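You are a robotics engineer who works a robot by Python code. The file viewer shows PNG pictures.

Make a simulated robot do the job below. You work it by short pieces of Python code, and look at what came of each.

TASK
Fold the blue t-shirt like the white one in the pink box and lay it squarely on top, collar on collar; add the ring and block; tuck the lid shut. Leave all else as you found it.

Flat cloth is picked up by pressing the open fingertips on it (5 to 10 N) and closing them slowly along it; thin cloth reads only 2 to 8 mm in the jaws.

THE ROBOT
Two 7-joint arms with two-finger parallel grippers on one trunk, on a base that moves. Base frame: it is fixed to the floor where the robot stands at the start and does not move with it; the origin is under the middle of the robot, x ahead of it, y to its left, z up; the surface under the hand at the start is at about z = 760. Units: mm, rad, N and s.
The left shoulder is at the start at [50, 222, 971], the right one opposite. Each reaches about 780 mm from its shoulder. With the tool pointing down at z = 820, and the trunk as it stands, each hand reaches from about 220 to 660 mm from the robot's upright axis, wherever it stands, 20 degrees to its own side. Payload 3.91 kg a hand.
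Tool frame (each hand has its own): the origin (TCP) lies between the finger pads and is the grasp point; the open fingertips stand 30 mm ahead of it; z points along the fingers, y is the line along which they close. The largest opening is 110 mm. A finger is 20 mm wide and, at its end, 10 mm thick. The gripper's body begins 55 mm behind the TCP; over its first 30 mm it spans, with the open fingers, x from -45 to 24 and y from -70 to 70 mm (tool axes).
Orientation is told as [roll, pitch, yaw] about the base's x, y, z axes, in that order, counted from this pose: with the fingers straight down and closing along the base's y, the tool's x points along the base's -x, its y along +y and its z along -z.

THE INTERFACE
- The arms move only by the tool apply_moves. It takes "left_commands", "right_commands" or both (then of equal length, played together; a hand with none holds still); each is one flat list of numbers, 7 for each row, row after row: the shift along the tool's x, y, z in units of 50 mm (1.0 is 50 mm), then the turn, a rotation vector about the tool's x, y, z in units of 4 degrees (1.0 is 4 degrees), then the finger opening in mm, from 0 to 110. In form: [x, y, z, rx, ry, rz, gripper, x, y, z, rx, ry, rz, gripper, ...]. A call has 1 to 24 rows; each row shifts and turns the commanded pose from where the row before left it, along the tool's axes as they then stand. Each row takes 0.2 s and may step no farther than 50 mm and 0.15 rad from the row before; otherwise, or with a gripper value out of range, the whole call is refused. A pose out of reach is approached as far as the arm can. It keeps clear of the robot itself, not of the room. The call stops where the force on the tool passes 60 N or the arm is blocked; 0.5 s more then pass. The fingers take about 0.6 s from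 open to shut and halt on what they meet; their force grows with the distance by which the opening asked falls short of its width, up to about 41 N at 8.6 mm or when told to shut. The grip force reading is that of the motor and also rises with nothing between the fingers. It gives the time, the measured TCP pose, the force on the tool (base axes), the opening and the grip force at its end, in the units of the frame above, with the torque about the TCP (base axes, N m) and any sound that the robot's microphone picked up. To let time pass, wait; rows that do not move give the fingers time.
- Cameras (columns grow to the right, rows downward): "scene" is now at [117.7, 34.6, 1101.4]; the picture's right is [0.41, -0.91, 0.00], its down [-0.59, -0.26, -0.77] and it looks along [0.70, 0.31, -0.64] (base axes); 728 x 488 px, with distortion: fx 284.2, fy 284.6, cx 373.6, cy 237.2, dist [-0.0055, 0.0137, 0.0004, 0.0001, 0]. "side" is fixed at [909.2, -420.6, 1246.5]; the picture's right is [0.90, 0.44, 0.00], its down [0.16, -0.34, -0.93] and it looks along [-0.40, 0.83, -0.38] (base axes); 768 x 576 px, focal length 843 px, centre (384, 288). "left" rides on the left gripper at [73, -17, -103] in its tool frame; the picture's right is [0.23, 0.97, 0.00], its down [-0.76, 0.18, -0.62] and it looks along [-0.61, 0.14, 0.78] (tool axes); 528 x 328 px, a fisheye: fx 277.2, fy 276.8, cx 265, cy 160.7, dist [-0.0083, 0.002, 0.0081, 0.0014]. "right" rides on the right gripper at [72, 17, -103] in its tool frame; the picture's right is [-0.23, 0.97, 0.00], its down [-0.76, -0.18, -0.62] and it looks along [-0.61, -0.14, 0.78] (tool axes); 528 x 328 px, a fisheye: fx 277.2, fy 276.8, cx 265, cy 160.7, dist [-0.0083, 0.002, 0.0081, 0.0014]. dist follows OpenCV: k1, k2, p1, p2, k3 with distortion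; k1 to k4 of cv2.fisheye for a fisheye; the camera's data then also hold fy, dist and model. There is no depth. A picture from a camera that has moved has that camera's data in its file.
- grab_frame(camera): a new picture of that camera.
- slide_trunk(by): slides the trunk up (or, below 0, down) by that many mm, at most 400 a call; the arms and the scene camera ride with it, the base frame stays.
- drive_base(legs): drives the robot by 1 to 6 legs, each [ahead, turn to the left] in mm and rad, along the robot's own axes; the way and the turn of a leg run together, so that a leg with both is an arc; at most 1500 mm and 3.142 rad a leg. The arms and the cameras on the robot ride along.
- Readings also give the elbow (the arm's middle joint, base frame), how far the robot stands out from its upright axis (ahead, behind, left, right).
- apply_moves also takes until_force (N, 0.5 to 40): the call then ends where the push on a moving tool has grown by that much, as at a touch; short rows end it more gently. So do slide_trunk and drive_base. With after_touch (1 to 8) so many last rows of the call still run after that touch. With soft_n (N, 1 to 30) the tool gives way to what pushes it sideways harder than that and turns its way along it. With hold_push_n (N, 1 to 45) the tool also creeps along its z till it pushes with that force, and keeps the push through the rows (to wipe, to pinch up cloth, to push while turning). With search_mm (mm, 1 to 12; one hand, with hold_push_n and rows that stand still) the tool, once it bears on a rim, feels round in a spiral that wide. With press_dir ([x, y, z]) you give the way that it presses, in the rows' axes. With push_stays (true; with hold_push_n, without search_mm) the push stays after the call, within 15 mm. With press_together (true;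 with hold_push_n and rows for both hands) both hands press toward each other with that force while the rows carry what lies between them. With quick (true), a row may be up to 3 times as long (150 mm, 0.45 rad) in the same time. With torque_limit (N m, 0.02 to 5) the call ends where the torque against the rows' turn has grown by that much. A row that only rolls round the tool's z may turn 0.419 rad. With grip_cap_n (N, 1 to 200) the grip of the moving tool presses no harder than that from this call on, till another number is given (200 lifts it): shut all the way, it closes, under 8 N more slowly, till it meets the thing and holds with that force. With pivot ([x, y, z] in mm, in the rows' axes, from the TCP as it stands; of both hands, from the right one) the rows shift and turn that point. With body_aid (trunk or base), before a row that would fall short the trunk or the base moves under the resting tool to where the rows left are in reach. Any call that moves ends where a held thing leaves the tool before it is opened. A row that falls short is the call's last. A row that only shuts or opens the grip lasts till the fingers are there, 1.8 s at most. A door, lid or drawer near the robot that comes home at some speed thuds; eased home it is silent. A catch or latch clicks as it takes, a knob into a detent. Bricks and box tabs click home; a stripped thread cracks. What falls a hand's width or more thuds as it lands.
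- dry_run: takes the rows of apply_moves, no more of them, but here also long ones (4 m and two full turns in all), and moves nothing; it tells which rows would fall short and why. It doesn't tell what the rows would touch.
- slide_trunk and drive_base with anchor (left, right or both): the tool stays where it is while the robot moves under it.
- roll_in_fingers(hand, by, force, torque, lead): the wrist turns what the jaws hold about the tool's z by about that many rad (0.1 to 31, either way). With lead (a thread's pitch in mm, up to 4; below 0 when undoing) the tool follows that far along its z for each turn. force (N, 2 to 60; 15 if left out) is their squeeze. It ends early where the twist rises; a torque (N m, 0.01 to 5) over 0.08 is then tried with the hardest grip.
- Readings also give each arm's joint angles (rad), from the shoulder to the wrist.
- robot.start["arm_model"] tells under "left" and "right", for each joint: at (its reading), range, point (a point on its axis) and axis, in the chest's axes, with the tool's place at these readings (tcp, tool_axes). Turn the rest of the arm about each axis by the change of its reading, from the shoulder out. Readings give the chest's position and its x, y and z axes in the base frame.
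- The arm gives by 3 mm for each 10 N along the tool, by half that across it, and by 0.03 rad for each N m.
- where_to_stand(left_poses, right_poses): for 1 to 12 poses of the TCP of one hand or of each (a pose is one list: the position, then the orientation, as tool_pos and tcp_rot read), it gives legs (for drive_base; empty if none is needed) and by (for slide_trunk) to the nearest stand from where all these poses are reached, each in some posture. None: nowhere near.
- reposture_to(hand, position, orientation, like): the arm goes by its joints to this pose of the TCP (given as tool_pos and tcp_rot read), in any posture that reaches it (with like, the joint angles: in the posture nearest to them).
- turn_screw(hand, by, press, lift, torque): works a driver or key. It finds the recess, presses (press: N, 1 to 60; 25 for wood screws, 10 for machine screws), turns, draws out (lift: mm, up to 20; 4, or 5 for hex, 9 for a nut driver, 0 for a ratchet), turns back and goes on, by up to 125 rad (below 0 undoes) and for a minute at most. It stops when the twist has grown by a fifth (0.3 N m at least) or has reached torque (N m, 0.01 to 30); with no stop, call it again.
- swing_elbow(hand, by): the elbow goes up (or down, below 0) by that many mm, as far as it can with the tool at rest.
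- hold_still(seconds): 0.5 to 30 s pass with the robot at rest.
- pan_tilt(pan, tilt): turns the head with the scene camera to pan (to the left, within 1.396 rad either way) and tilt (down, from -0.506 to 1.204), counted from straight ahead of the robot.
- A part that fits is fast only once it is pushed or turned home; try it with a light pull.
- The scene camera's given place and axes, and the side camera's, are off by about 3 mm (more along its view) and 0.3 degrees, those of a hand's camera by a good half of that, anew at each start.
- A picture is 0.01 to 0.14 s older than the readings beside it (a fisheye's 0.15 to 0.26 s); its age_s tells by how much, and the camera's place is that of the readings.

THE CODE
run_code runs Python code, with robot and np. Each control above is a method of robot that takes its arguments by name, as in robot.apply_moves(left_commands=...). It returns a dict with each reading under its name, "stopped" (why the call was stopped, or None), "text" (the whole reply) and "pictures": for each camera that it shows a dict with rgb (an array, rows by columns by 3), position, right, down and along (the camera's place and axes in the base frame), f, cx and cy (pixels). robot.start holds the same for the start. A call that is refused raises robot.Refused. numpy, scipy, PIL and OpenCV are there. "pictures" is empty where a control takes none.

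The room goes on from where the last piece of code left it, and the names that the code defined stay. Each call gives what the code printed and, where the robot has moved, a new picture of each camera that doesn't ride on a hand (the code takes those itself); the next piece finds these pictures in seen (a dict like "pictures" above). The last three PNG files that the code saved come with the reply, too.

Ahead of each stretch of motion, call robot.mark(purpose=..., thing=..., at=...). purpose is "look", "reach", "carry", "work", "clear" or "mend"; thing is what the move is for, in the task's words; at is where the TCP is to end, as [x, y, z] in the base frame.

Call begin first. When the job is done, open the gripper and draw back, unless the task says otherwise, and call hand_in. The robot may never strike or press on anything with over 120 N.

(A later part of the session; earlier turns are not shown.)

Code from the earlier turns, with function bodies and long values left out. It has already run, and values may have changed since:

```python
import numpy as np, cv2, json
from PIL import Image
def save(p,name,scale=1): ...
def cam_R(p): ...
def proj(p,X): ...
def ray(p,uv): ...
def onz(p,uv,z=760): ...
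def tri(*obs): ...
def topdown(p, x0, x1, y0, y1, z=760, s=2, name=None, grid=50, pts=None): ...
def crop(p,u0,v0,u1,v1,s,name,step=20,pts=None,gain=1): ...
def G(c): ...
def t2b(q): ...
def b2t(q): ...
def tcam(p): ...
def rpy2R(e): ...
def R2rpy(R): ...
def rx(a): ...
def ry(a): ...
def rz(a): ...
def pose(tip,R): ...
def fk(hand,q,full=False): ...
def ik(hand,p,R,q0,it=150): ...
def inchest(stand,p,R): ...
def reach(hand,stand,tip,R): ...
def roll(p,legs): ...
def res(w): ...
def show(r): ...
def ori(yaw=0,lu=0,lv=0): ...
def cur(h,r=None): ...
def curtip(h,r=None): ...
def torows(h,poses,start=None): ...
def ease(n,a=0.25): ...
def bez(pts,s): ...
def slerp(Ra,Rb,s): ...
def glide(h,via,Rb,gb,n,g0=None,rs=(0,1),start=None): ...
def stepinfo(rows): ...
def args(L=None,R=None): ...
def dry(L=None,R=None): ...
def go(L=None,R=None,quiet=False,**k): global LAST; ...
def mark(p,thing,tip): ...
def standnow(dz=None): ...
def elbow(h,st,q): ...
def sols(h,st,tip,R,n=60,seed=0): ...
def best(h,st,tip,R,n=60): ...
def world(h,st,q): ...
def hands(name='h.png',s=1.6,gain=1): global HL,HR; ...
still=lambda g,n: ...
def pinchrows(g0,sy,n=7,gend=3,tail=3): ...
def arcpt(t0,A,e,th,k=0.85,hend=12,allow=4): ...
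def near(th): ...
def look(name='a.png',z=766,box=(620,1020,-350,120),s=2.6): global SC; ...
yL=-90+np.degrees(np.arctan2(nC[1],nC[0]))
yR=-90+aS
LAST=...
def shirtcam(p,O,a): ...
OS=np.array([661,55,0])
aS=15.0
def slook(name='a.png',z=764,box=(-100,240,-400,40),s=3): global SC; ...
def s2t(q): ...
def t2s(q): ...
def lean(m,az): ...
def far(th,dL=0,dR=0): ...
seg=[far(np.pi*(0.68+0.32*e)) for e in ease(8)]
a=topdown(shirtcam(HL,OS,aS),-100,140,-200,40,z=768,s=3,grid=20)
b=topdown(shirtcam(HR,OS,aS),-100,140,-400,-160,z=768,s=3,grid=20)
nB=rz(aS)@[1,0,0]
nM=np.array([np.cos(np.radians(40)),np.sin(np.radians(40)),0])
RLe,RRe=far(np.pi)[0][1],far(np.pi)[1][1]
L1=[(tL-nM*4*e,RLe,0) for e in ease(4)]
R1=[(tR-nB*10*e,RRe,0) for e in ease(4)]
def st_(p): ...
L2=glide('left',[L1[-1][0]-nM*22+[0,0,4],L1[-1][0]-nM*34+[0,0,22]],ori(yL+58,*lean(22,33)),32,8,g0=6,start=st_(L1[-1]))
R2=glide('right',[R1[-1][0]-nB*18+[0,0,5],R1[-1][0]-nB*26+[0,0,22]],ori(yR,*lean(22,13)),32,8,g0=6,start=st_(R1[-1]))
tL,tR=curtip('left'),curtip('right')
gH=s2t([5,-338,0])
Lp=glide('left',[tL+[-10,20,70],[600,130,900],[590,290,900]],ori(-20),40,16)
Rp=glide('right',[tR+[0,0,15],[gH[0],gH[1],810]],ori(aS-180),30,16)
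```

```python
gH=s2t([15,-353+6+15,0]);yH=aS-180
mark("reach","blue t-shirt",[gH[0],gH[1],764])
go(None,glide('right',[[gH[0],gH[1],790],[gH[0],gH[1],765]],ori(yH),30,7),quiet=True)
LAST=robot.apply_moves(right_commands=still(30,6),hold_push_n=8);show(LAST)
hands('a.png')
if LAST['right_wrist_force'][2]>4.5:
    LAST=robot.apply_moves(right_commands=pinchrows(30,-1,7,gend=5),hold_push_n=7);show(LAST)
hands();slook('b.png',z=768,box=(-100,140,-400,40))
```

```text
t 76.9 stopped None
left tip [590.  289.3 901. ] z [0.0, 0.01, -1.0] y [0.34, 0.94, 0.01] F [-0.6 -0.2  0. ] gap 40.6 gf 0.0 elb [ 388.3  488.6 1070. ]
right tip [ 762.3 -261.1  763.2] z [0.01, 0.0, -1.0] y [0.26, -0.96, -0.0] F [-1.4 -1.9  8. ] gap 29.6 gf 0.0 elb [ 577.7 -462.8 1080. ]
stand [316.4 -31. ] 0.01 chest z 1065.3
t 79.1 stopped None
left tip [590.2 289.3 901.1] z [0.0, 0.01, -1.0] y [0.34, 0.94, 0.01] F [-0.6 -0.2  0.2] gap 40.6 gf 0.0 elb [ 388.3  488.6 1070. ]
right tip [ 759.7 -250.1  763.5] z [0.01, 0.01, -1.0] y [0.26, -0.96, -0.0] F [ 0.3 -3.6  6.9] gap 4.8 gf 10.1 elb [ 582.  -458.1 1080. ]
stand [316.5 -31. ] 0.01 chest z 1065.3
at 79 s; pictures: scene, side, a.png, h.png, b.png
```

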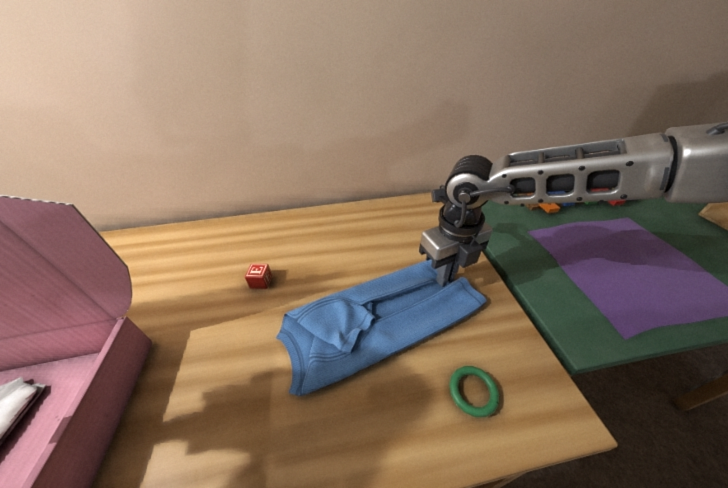

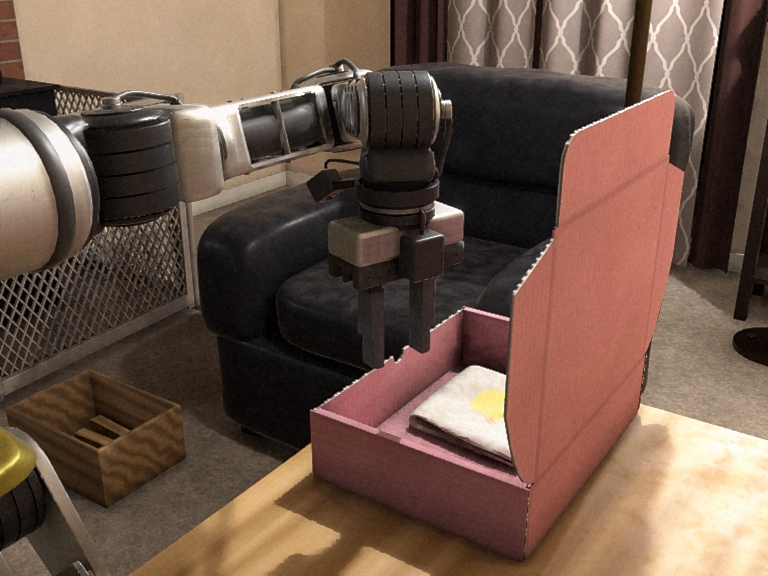

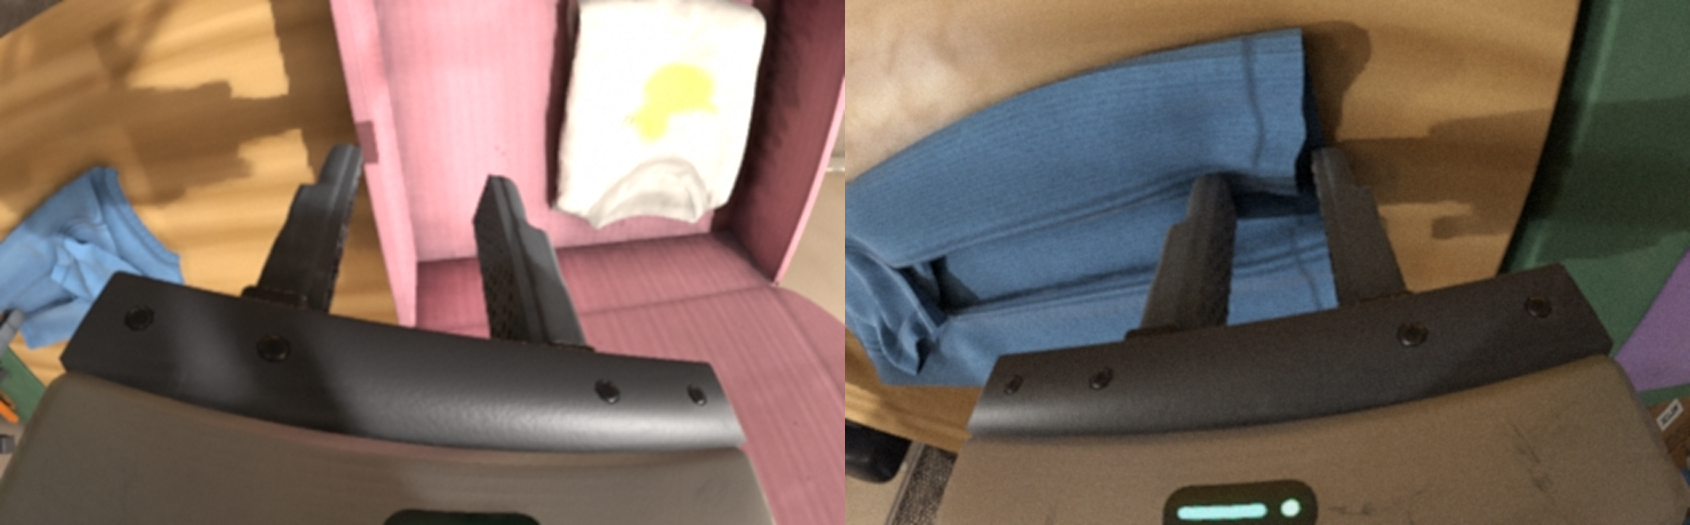

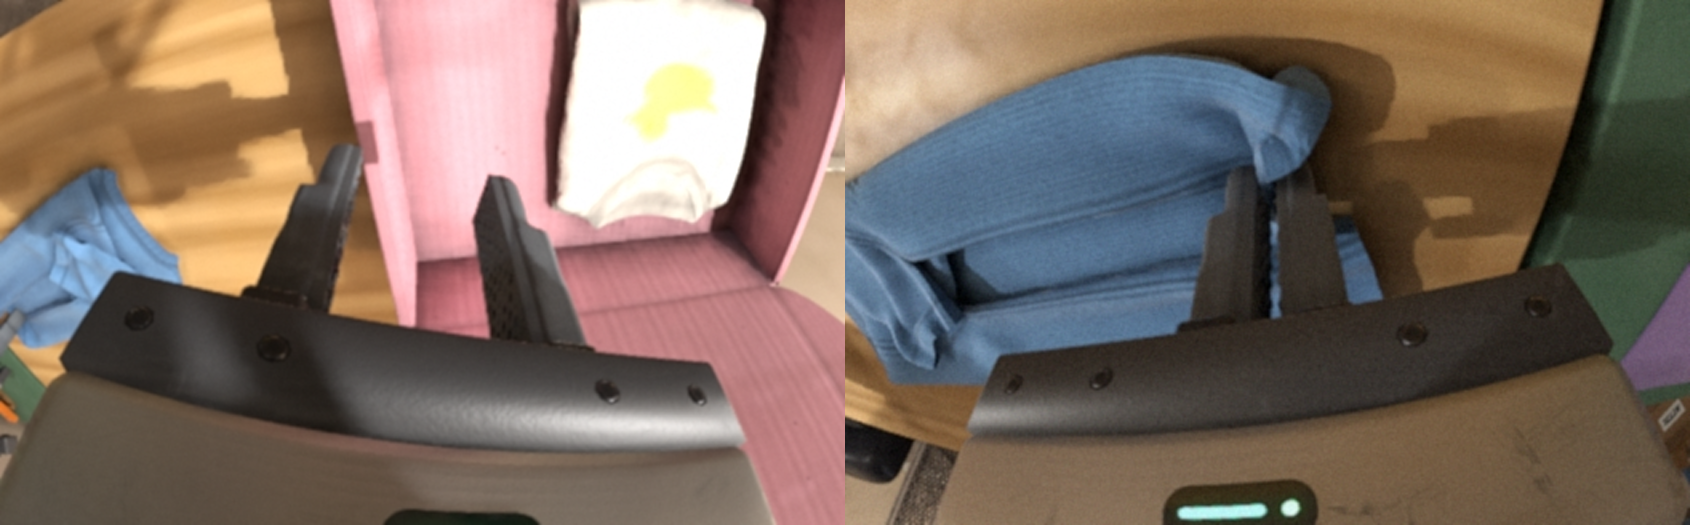

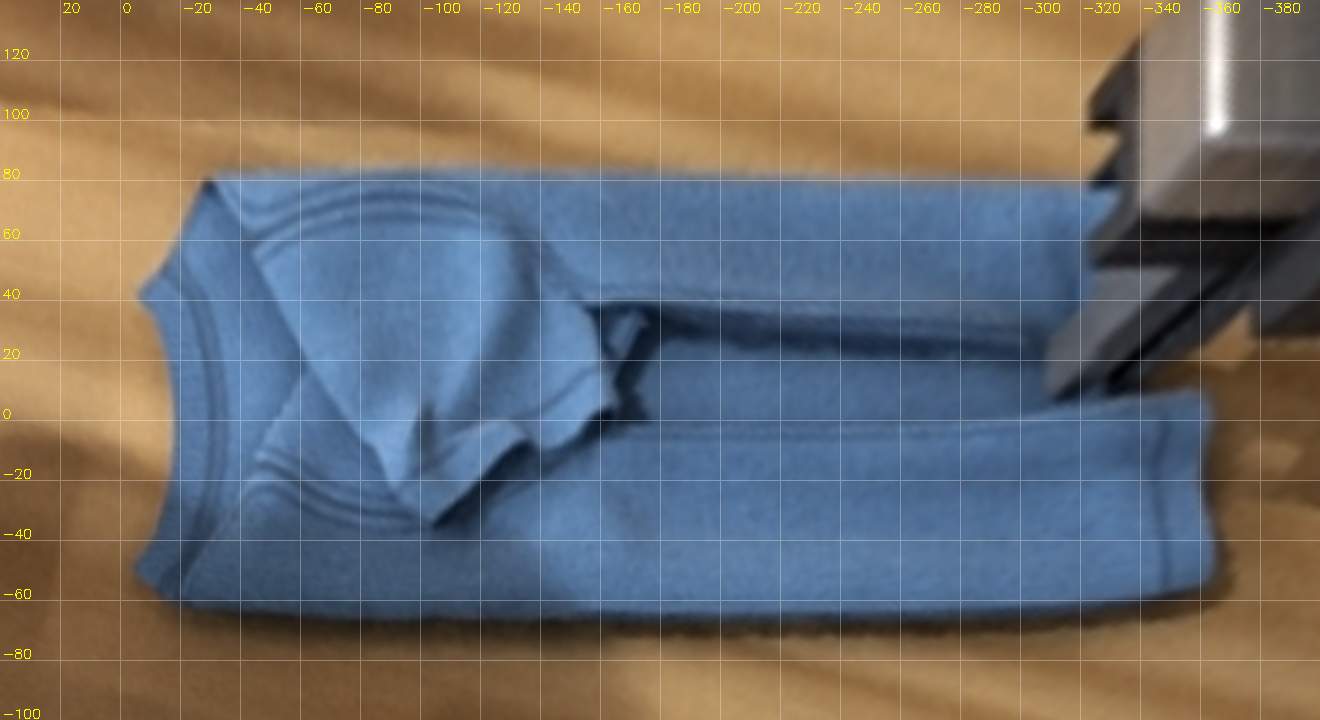

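```python
t0R=curtip('right');print(t2s(t0R))
A3=s2t([0,-186,0]);e3=nB
def half(th,al=0,k=0.85):
    s=th/np.pi
    return (arcpt(t0R,A3,e3,th,k,22,al),ori(yH,*lean(31*min(1,s*1.15),aS-90)),0)
mark("work","blue t-shirt",half(np.pi)[0])
dry(None,[half(np.pi*e) for e in ease(22)])
go(None,[half(np.pi*0.55*e) for e in ease(13)]);hands()
SC=G('scene');crop(SC,250,200,520,420,4.5,'a.png')
```

```text
[  16.4 -320.2  763.5]
{'right_commands': (np.float64(26.7), np.float64(0.038))}
every row is in reach
t 82.0 stopped None
left tip [590.4 289.3 901.1] z [0.0, 0.01, -1.0] y [0.34, 0.94, 0.01] F [-0.8  0.3 -0.1] gap 40.6 gf 0.1 elb [ 388.3  488.6 1070. ]
right tip [719.1 -98.8 886.2] z [0.08, -0.32, -0.94] y [0.24, -0.91, 0.33] F [ 1.2 -0.9  0.5] gap 4.2 gf 8.0 elb [ 643.6 -303.2 1159. ]
stand [316.4 -31. ] 0.01 chest z 1064.3
at 84 s; pictures: scene, side, h.png, a.png
```

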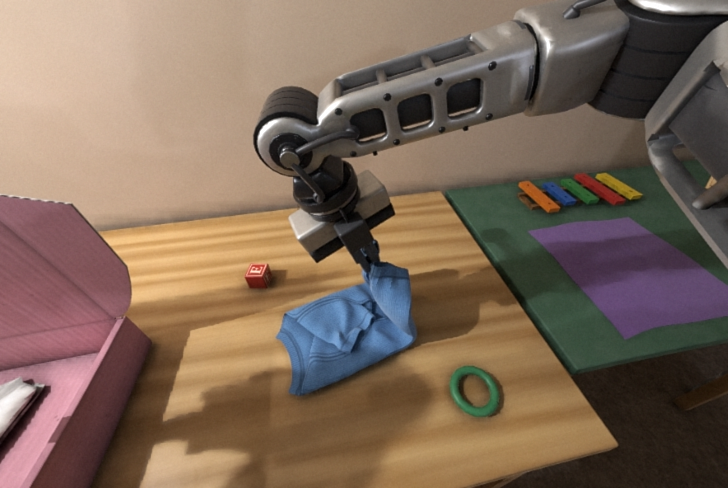

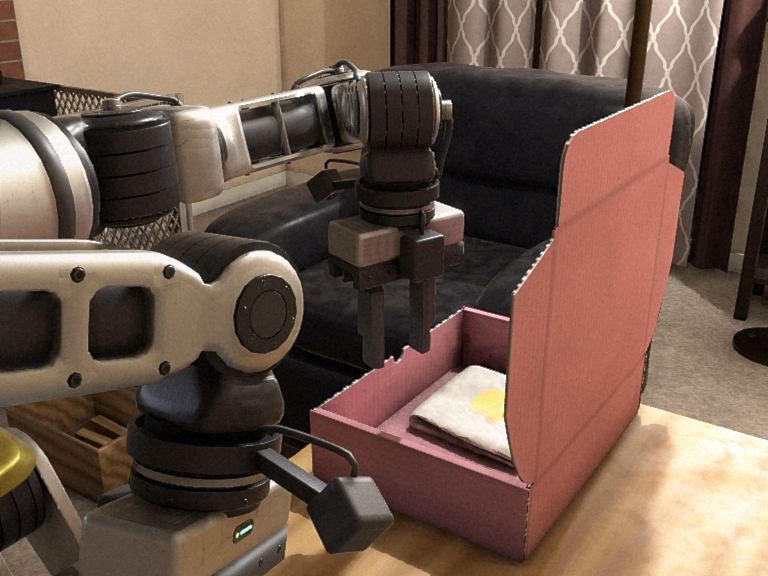

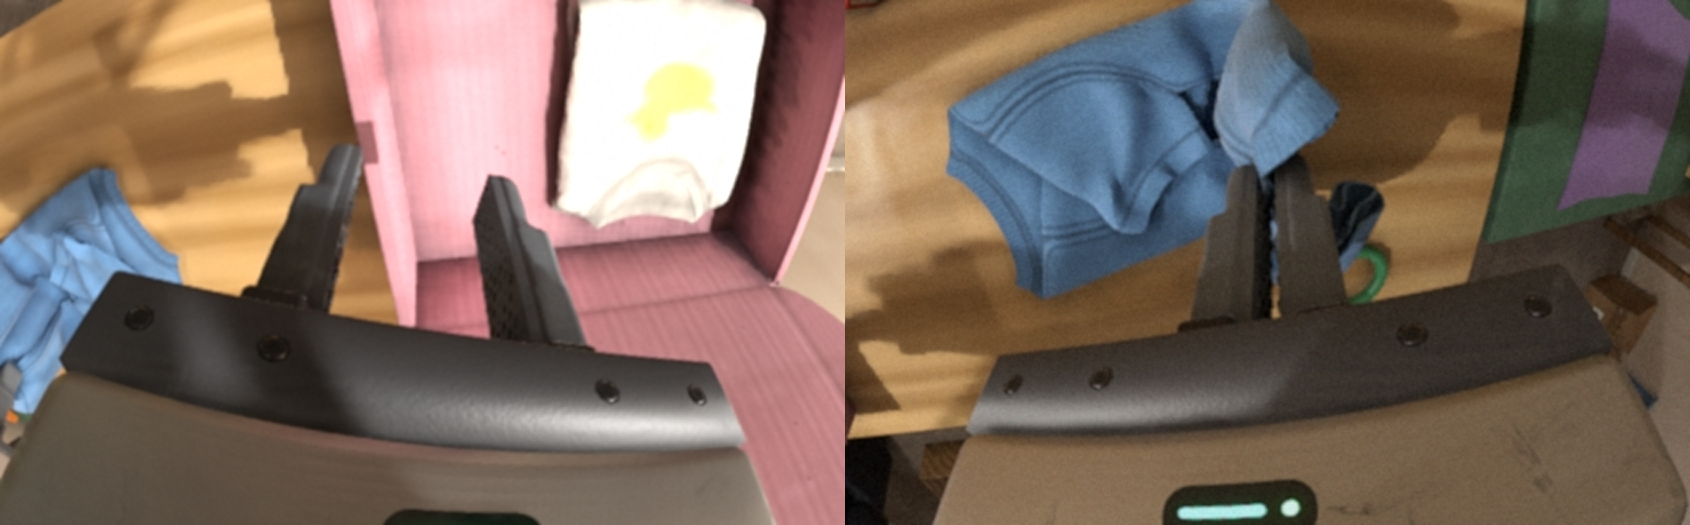

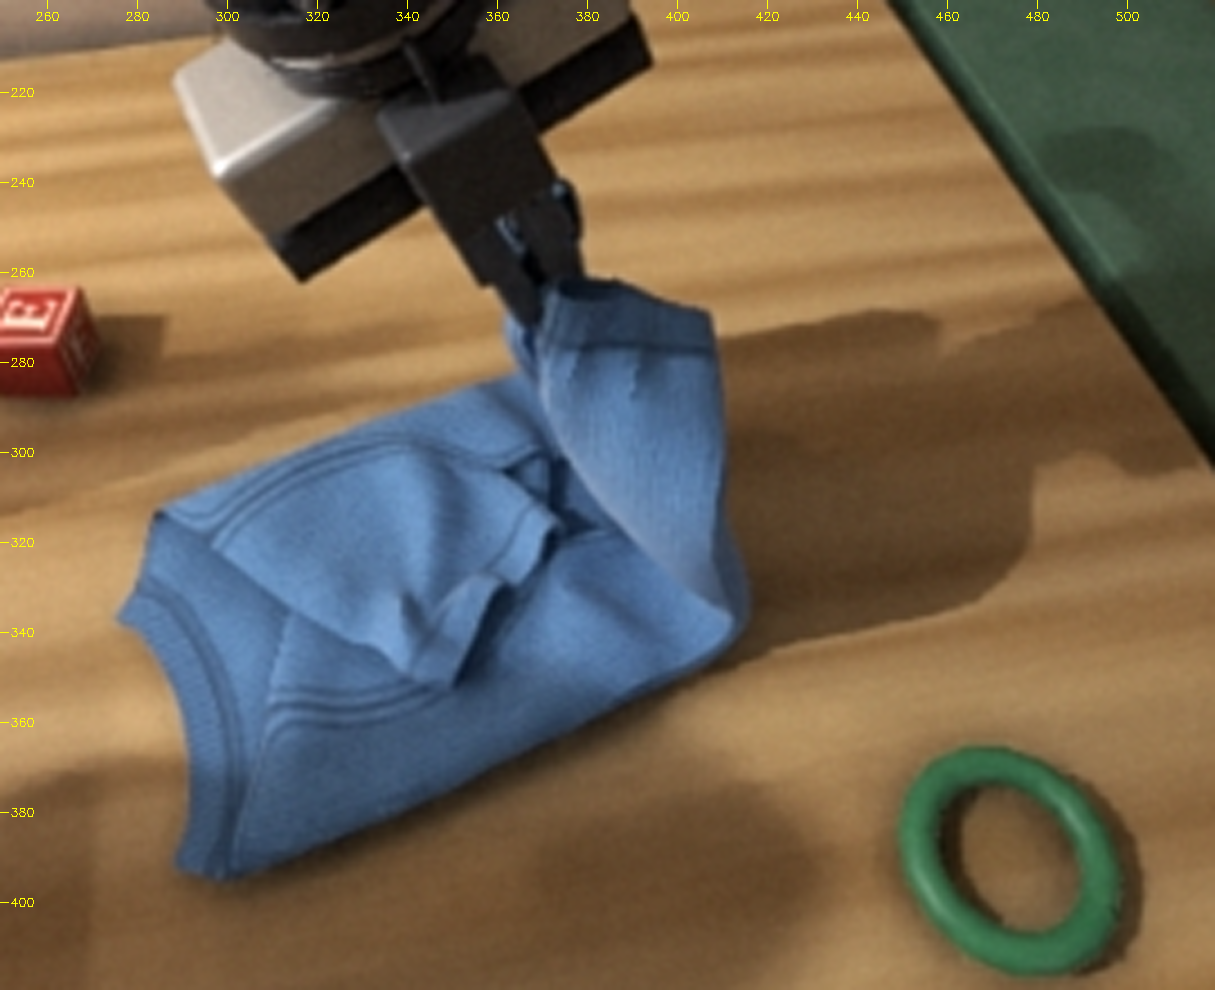

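```python
go(None,[half(np.pi*(0.55+0.33*e)) for e in ease(9)]);hands()
slook('b.png',z=772,box=(-100,140,-300,40));crop(SC,250,230,480,420,5,'a.png')
```

```text
t 89.6 stopped None
left tip [590.4 289.2 901.1] z [0.0, 0.01, -1.0] y [0.34, 0.94, 0.01] F [-0.4  0.1  0.6] gap 40.6 gf 0.1 elb [ 388.3  488.6 1069. ]
right tip [692.7  -0.  823.9] z [0.13, -0.5, -0.85] y [0.22, -0.83, 0.52] F [0.6 2.3 2.5] gap 4.2 gf 7.6 elb [ 643.9 -158.5 1115. ]
stand [316.5 -31. ] 0.01 chest z 1064.3
at 90 s; pictures: scene, side, h.png, b.png, a.png
```

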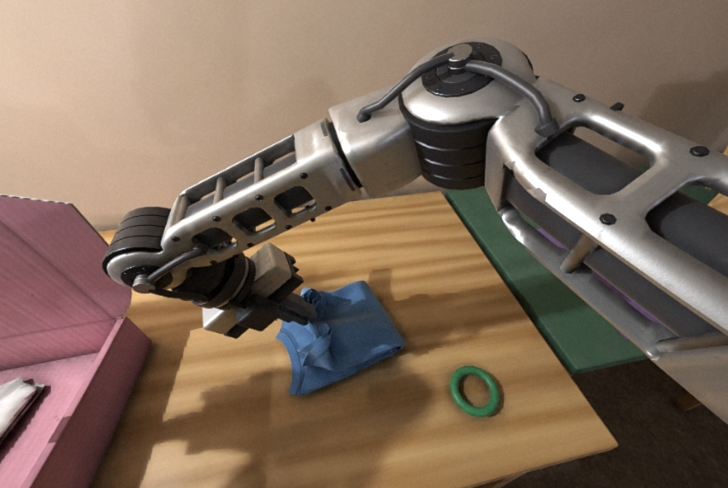

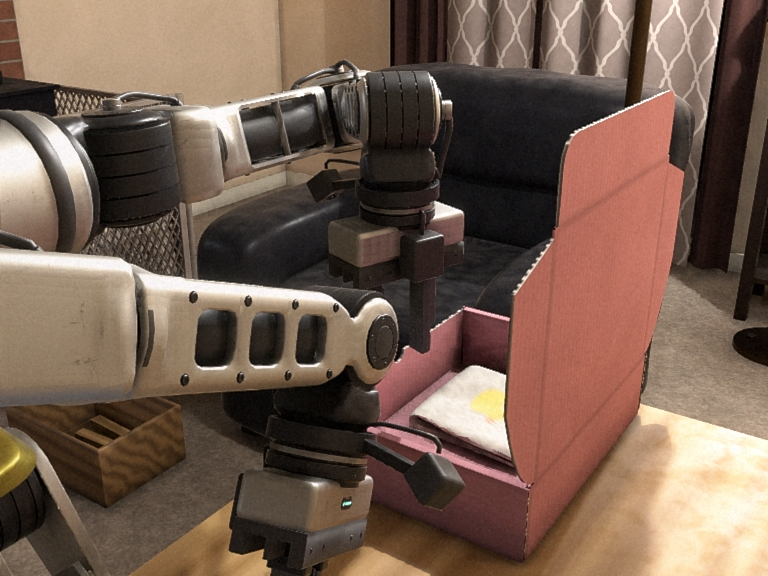

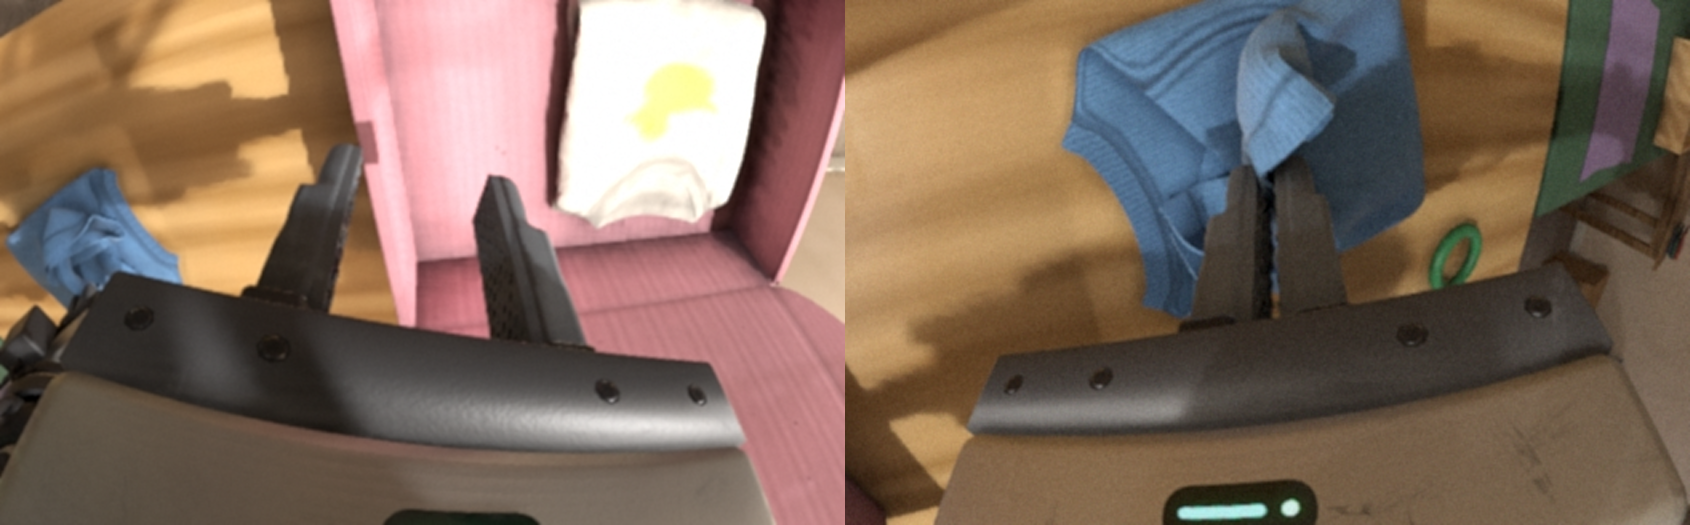

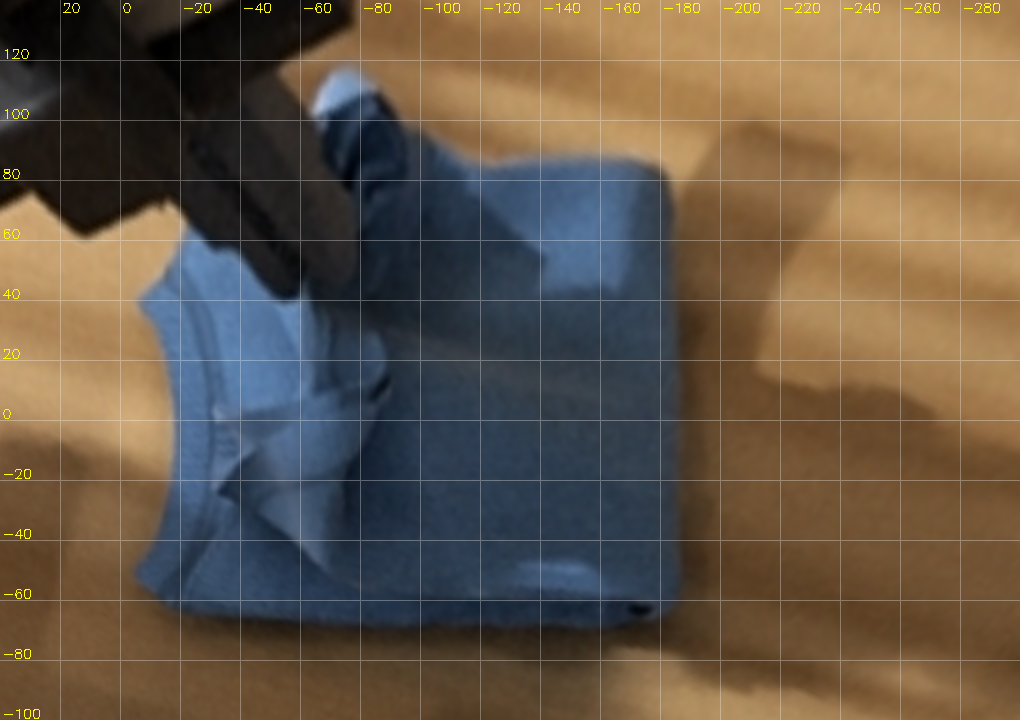

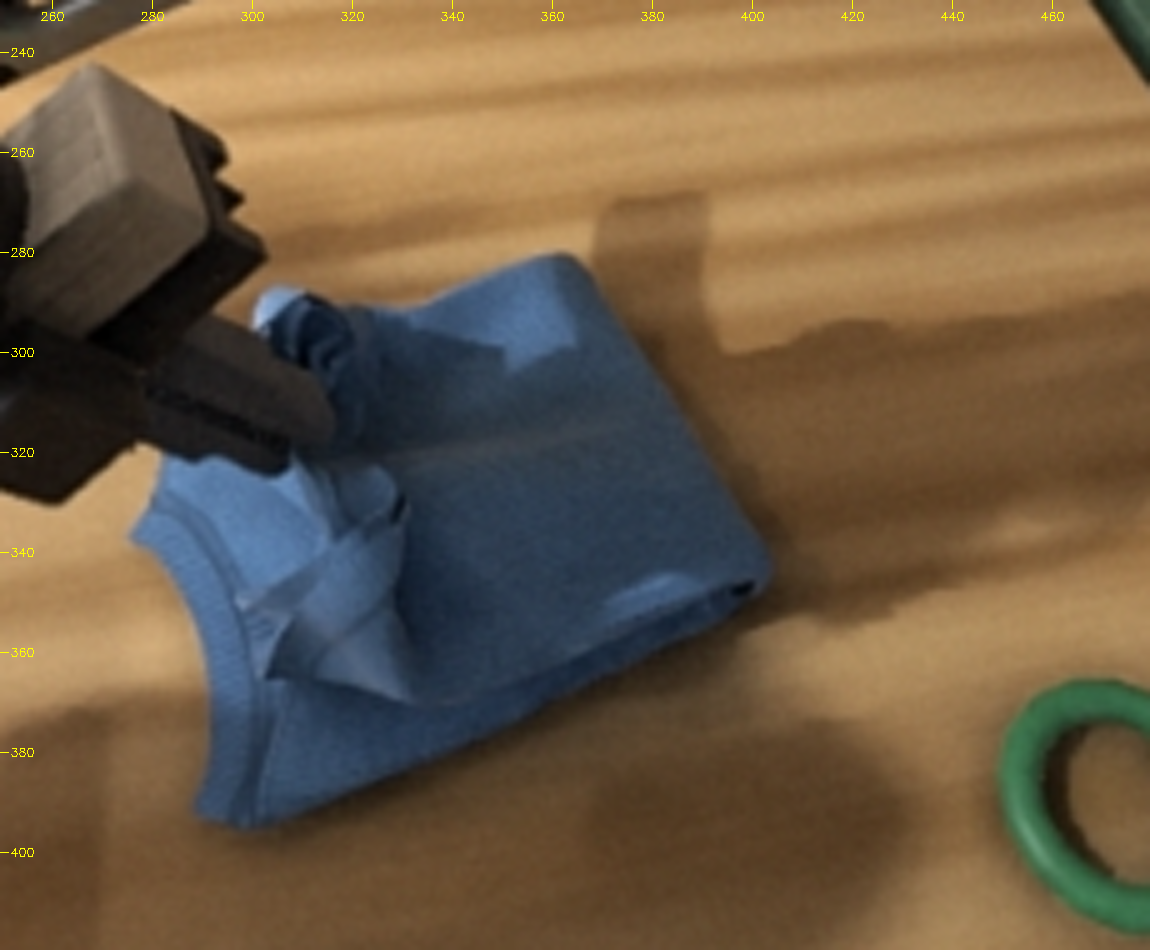

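```python
tE=s2t([16,-41,788]);RE=ori(yH,*lean(31,aS-90))
Rp=glide('right',[s2t([16,-44,812]),tE],RE,0,6,g0=0);dry(None,Rp);go(None,Rp);hands()
slook('b.png',z=772,box=(-100,140,-300,40));crop(SC,250,230,480,420,5,'a.png');print(LAST['right_joint angles'])
```

```text
{'right_commands': (np.float64(9.4), np.float64(0.001))}
every row is in reach
t 91.3 stopped None
left tip [590.4 289.2 901.1] z [0.0, 0.01, -1.0] y [0.34, 0.94, 0.01] F [-0.6  0.   0.9] gap 40.6 gf 0.0 elb [ 388.3  488.6 1069. ]
right tip [687.3  19.  788.4] z [0.13, -0.5, -0.86] y [0.22, -0.83, 0.51] F [ 0.4 -1.5  1.2] gap 4.2 gf 8.3 elb [ 638.5 -136.  1090. ]
stand [316.4 -31. ] 0.01 chest z 1064.3
[1.696, -0.342, -2.005, 1.311, -1.449, 1.672, 1.333]
at 93 s; pictures: scene, side, h.png, b.png, a.png
```

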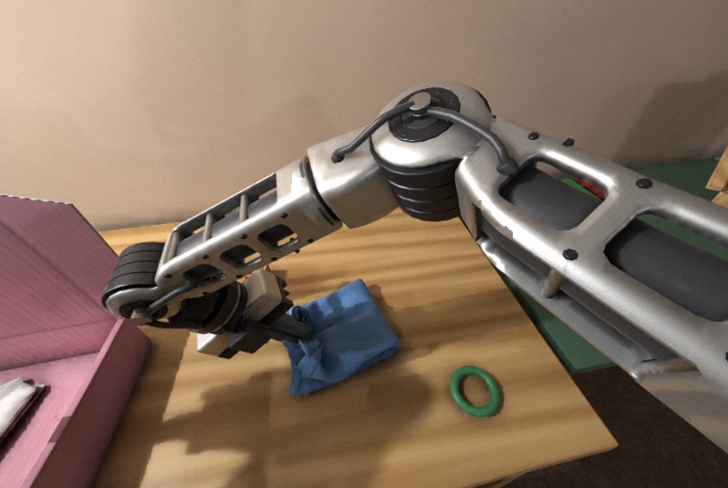

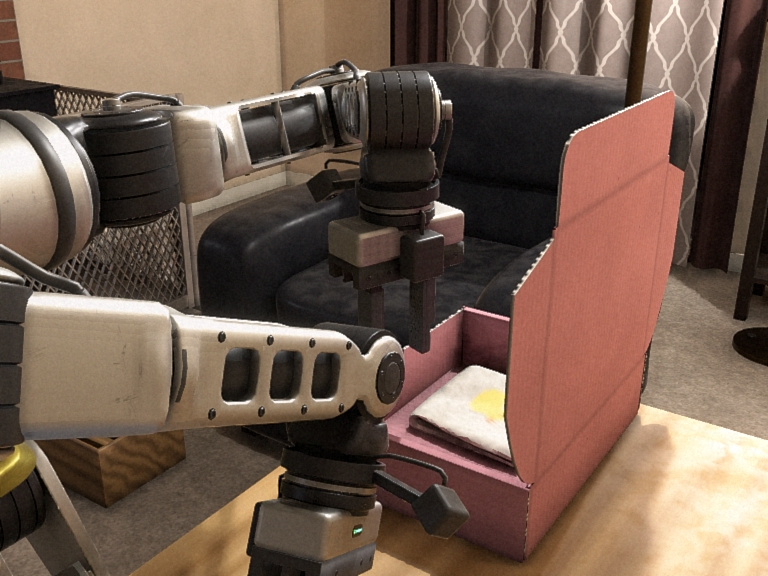

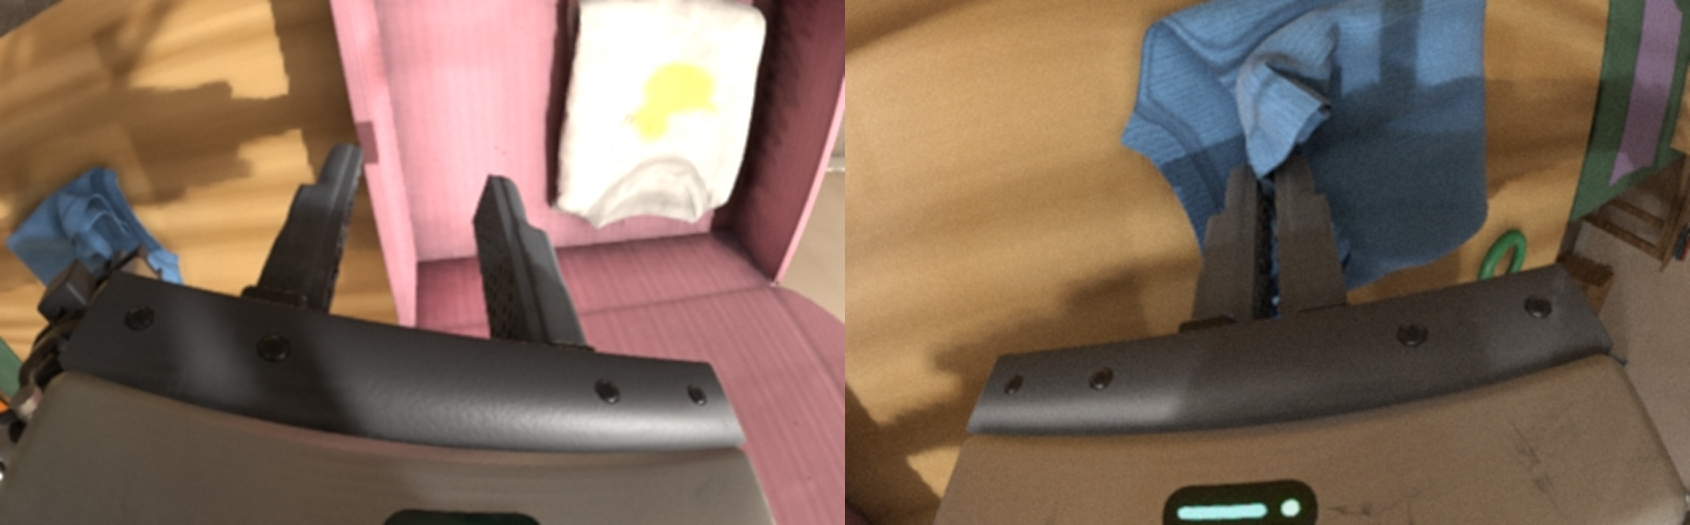

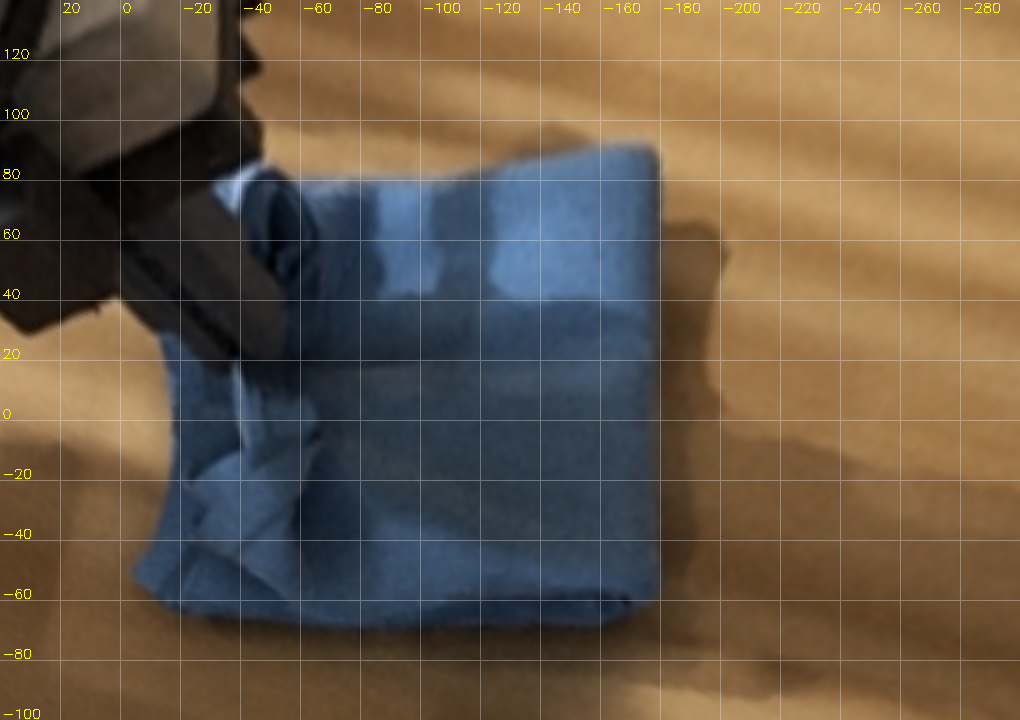

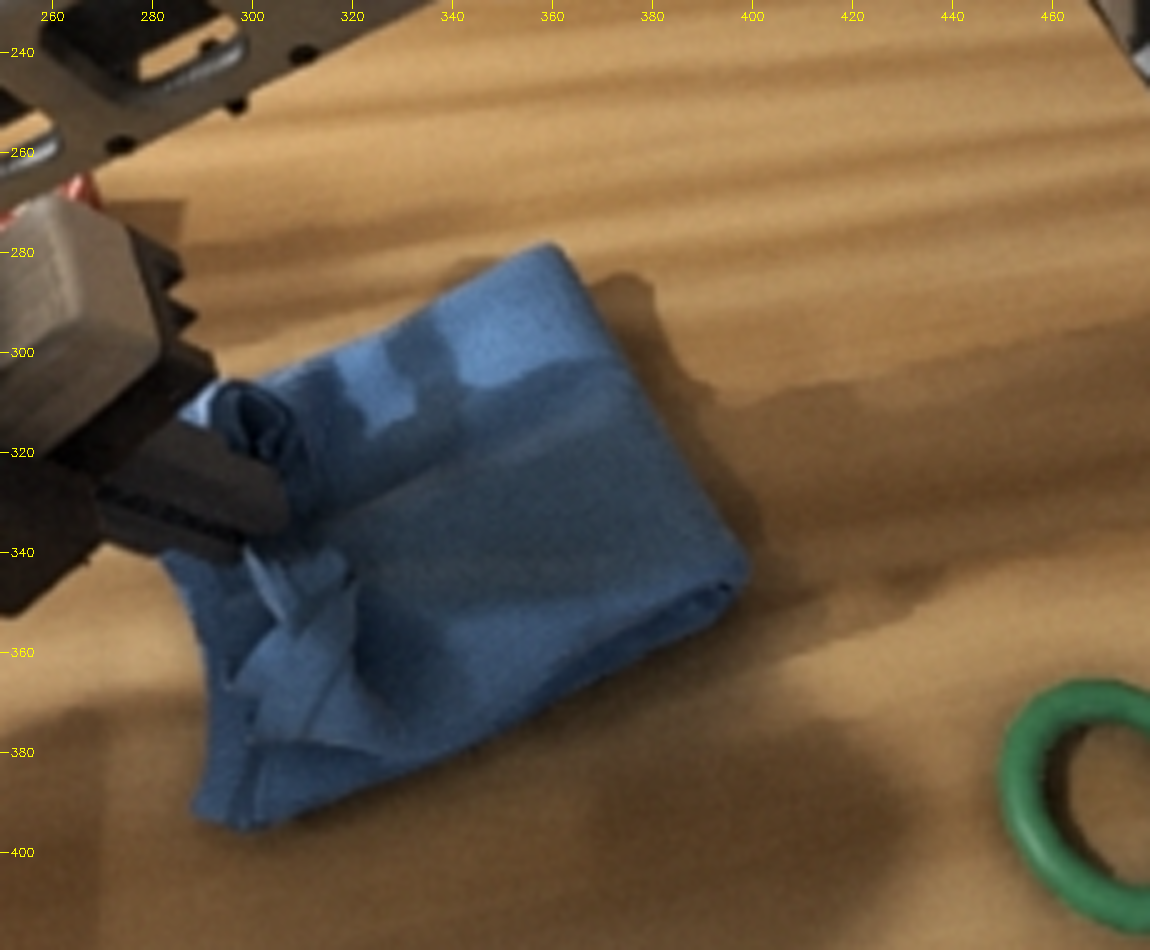

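```python
mark("clear","blue t-shirt",s2t([16,0,805]))
Rp=glide('right',[s2t([16,-12,791]),s2t([16,4,806])],ori(yH,*lean(14,aS-90)),34,9,g0=7);dry(None,Rp);go(None,Rp);hands()
slook('b.png',z=776,box=(-100,140,-300,40));crop(SC,250,230,480,420,5,'a.png')
```

```text
{'right_commands': (np.float64(6.5), np.float64(0.044))}
every row is in reach
t 95.0 stopped None
left tip [590.3 289.2 901.1] z [0.0, 0.01, -1.0] y [0.34, 0.94, 0.01] F [-1.1  0.5  1.1] gap 40.6 gf 0.0 elb [ 388.3  488.6 1069. ]
right tip [674.7  63.5 805.6] z [0.06, -0.24, -0.97] y [0.25, -0.94, 0.25] F [-0.5 -1.1  1.3] gap 32.3 gf 0.0 elb [ 647.5 -162.  1097. ]
stand [316.4 -31. ] 0.01 chest z 1064.3
at 95 s; pictures: scene, side, h.png, b.png, a.png
```

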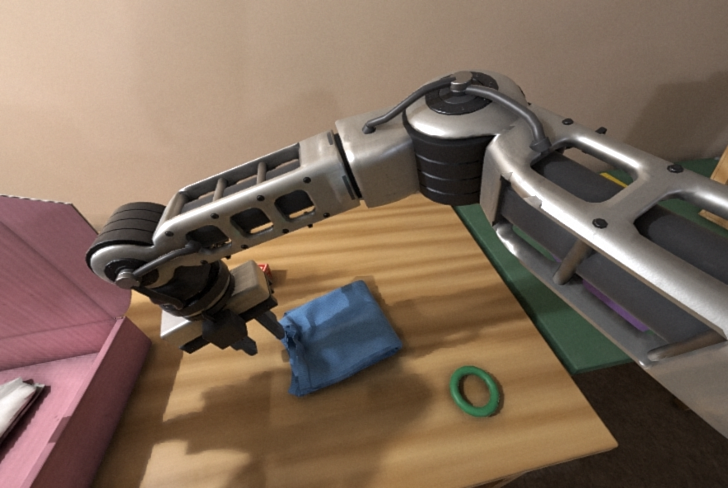

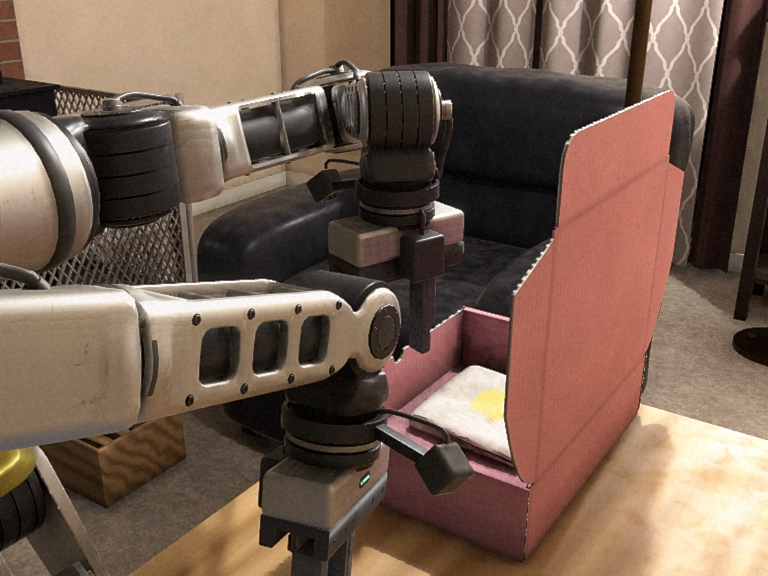

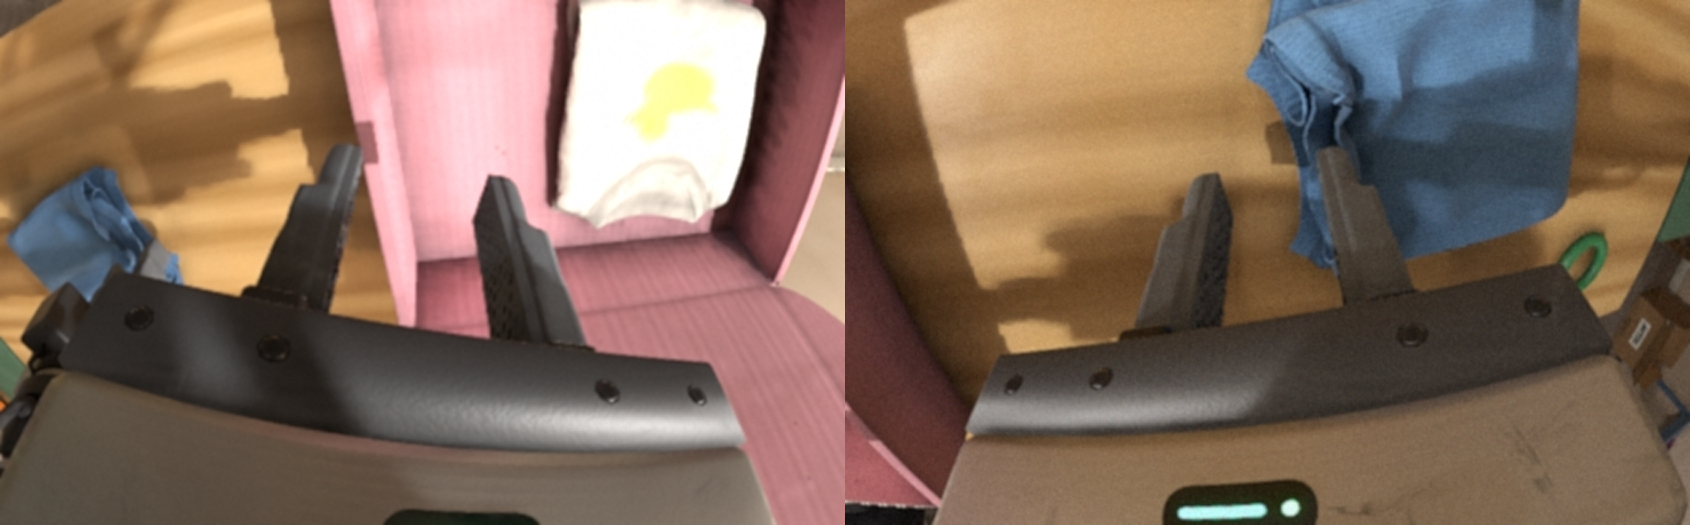

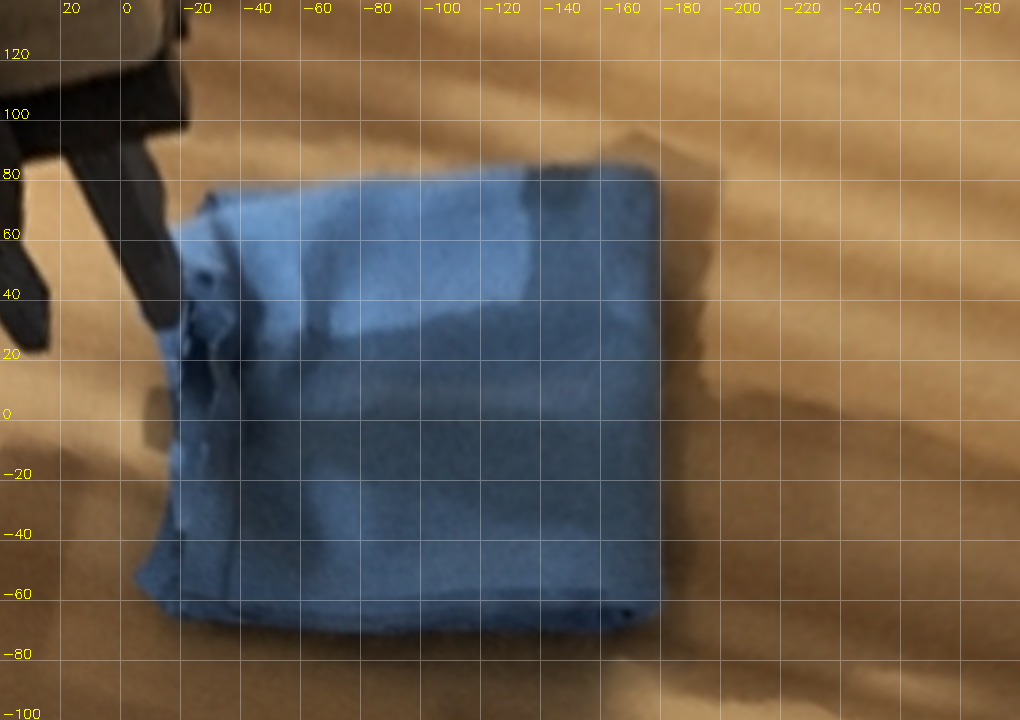

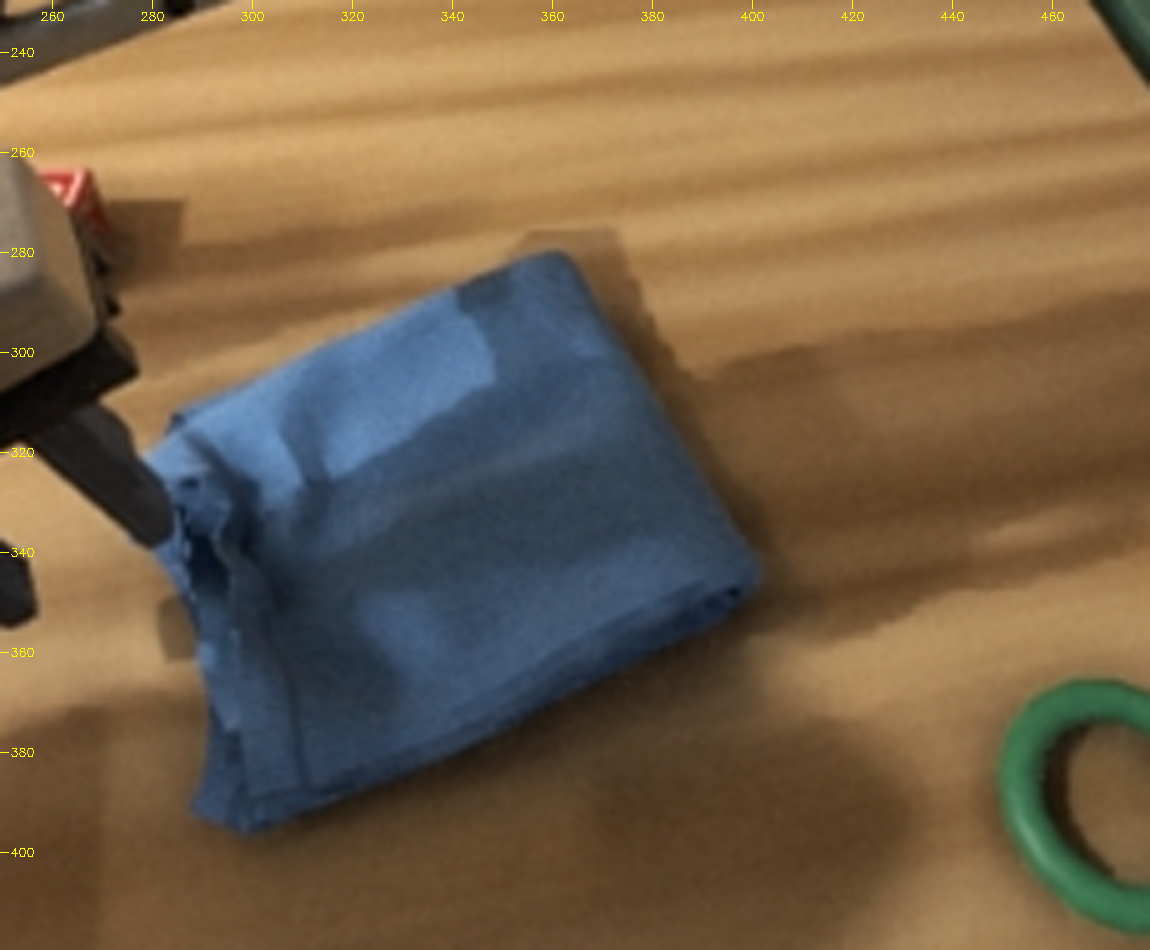

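```python
c0=s2t([22,-64,774]);RV=ori(yH,*lean(2,aS+90))
mark("work","blue t-shirt",c0)
a=glide('right',[s2t([18,-5,835]),s2t([22,-66,835]),c0],RV,0,10,g0=32)
dry(None,a);go(None,a,quiet=True)
LAST=robot.apply_moves(right_commands=still(0,5),hold_push_n=5);show(LAST)
rows=[]
for i in range(1,10): rows+=[0,-3.5/50,0,0,0,0,7*i]
LAST=robot.apply_moves(right_commands=rows,hold_push_n=4);show(LAST);hands()
slook('b.png',z=776,box=(-100,140,-300,40));crop(SC,250,230,480,420,5,'a.png')
```

```text
{'right_commands': (np.float64(15.7), np.float64(0.038))}
every row is in reach
t 98.9 stopped None
left tip [590.3 289.3 901.1] z [0.0, 0.01, -1.0] y [0.34, 0.94, 0.01] F [-0.6  1.   1.2] gap 40.6 gf 0.0 elb [ 388.3  488.6 1070. ]
right tip [699.4  -1.6 770.5] z [-0.01, 0.03, -1.0] y [0.26, -0.96, -0.03] F [-2.2 -1.3  2. ] gap 0.0 gf 31.9 elb [ 662.6 -282.1 1074. ]
stand [316.4 -31. ] 0.01 chest z 1064.8
t 101.1 stopped None
left tip [590.3 289.3 901.1] z [0.0, 0.01, -1.0] y [0.34, 0.94, 0.01] F [-0.8  1.   1.3] gap 40.6 gf 0.0 elb [ 388.3  488.6 1070. ]
right tip [691.4  29.  772.1] z [-0.0, 0.03, -1.0] y [0.26, -0.96, -0.03] F [-0.8  1.   2.7] gap 62.7 gf 0.5 elb [ 663.4 -253.7 1072. ]
stand [316.4 -31. ] 0.01 chest z 1064.8
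at 101 s; pictures: scene, side, h.png, b.png, a.png
```

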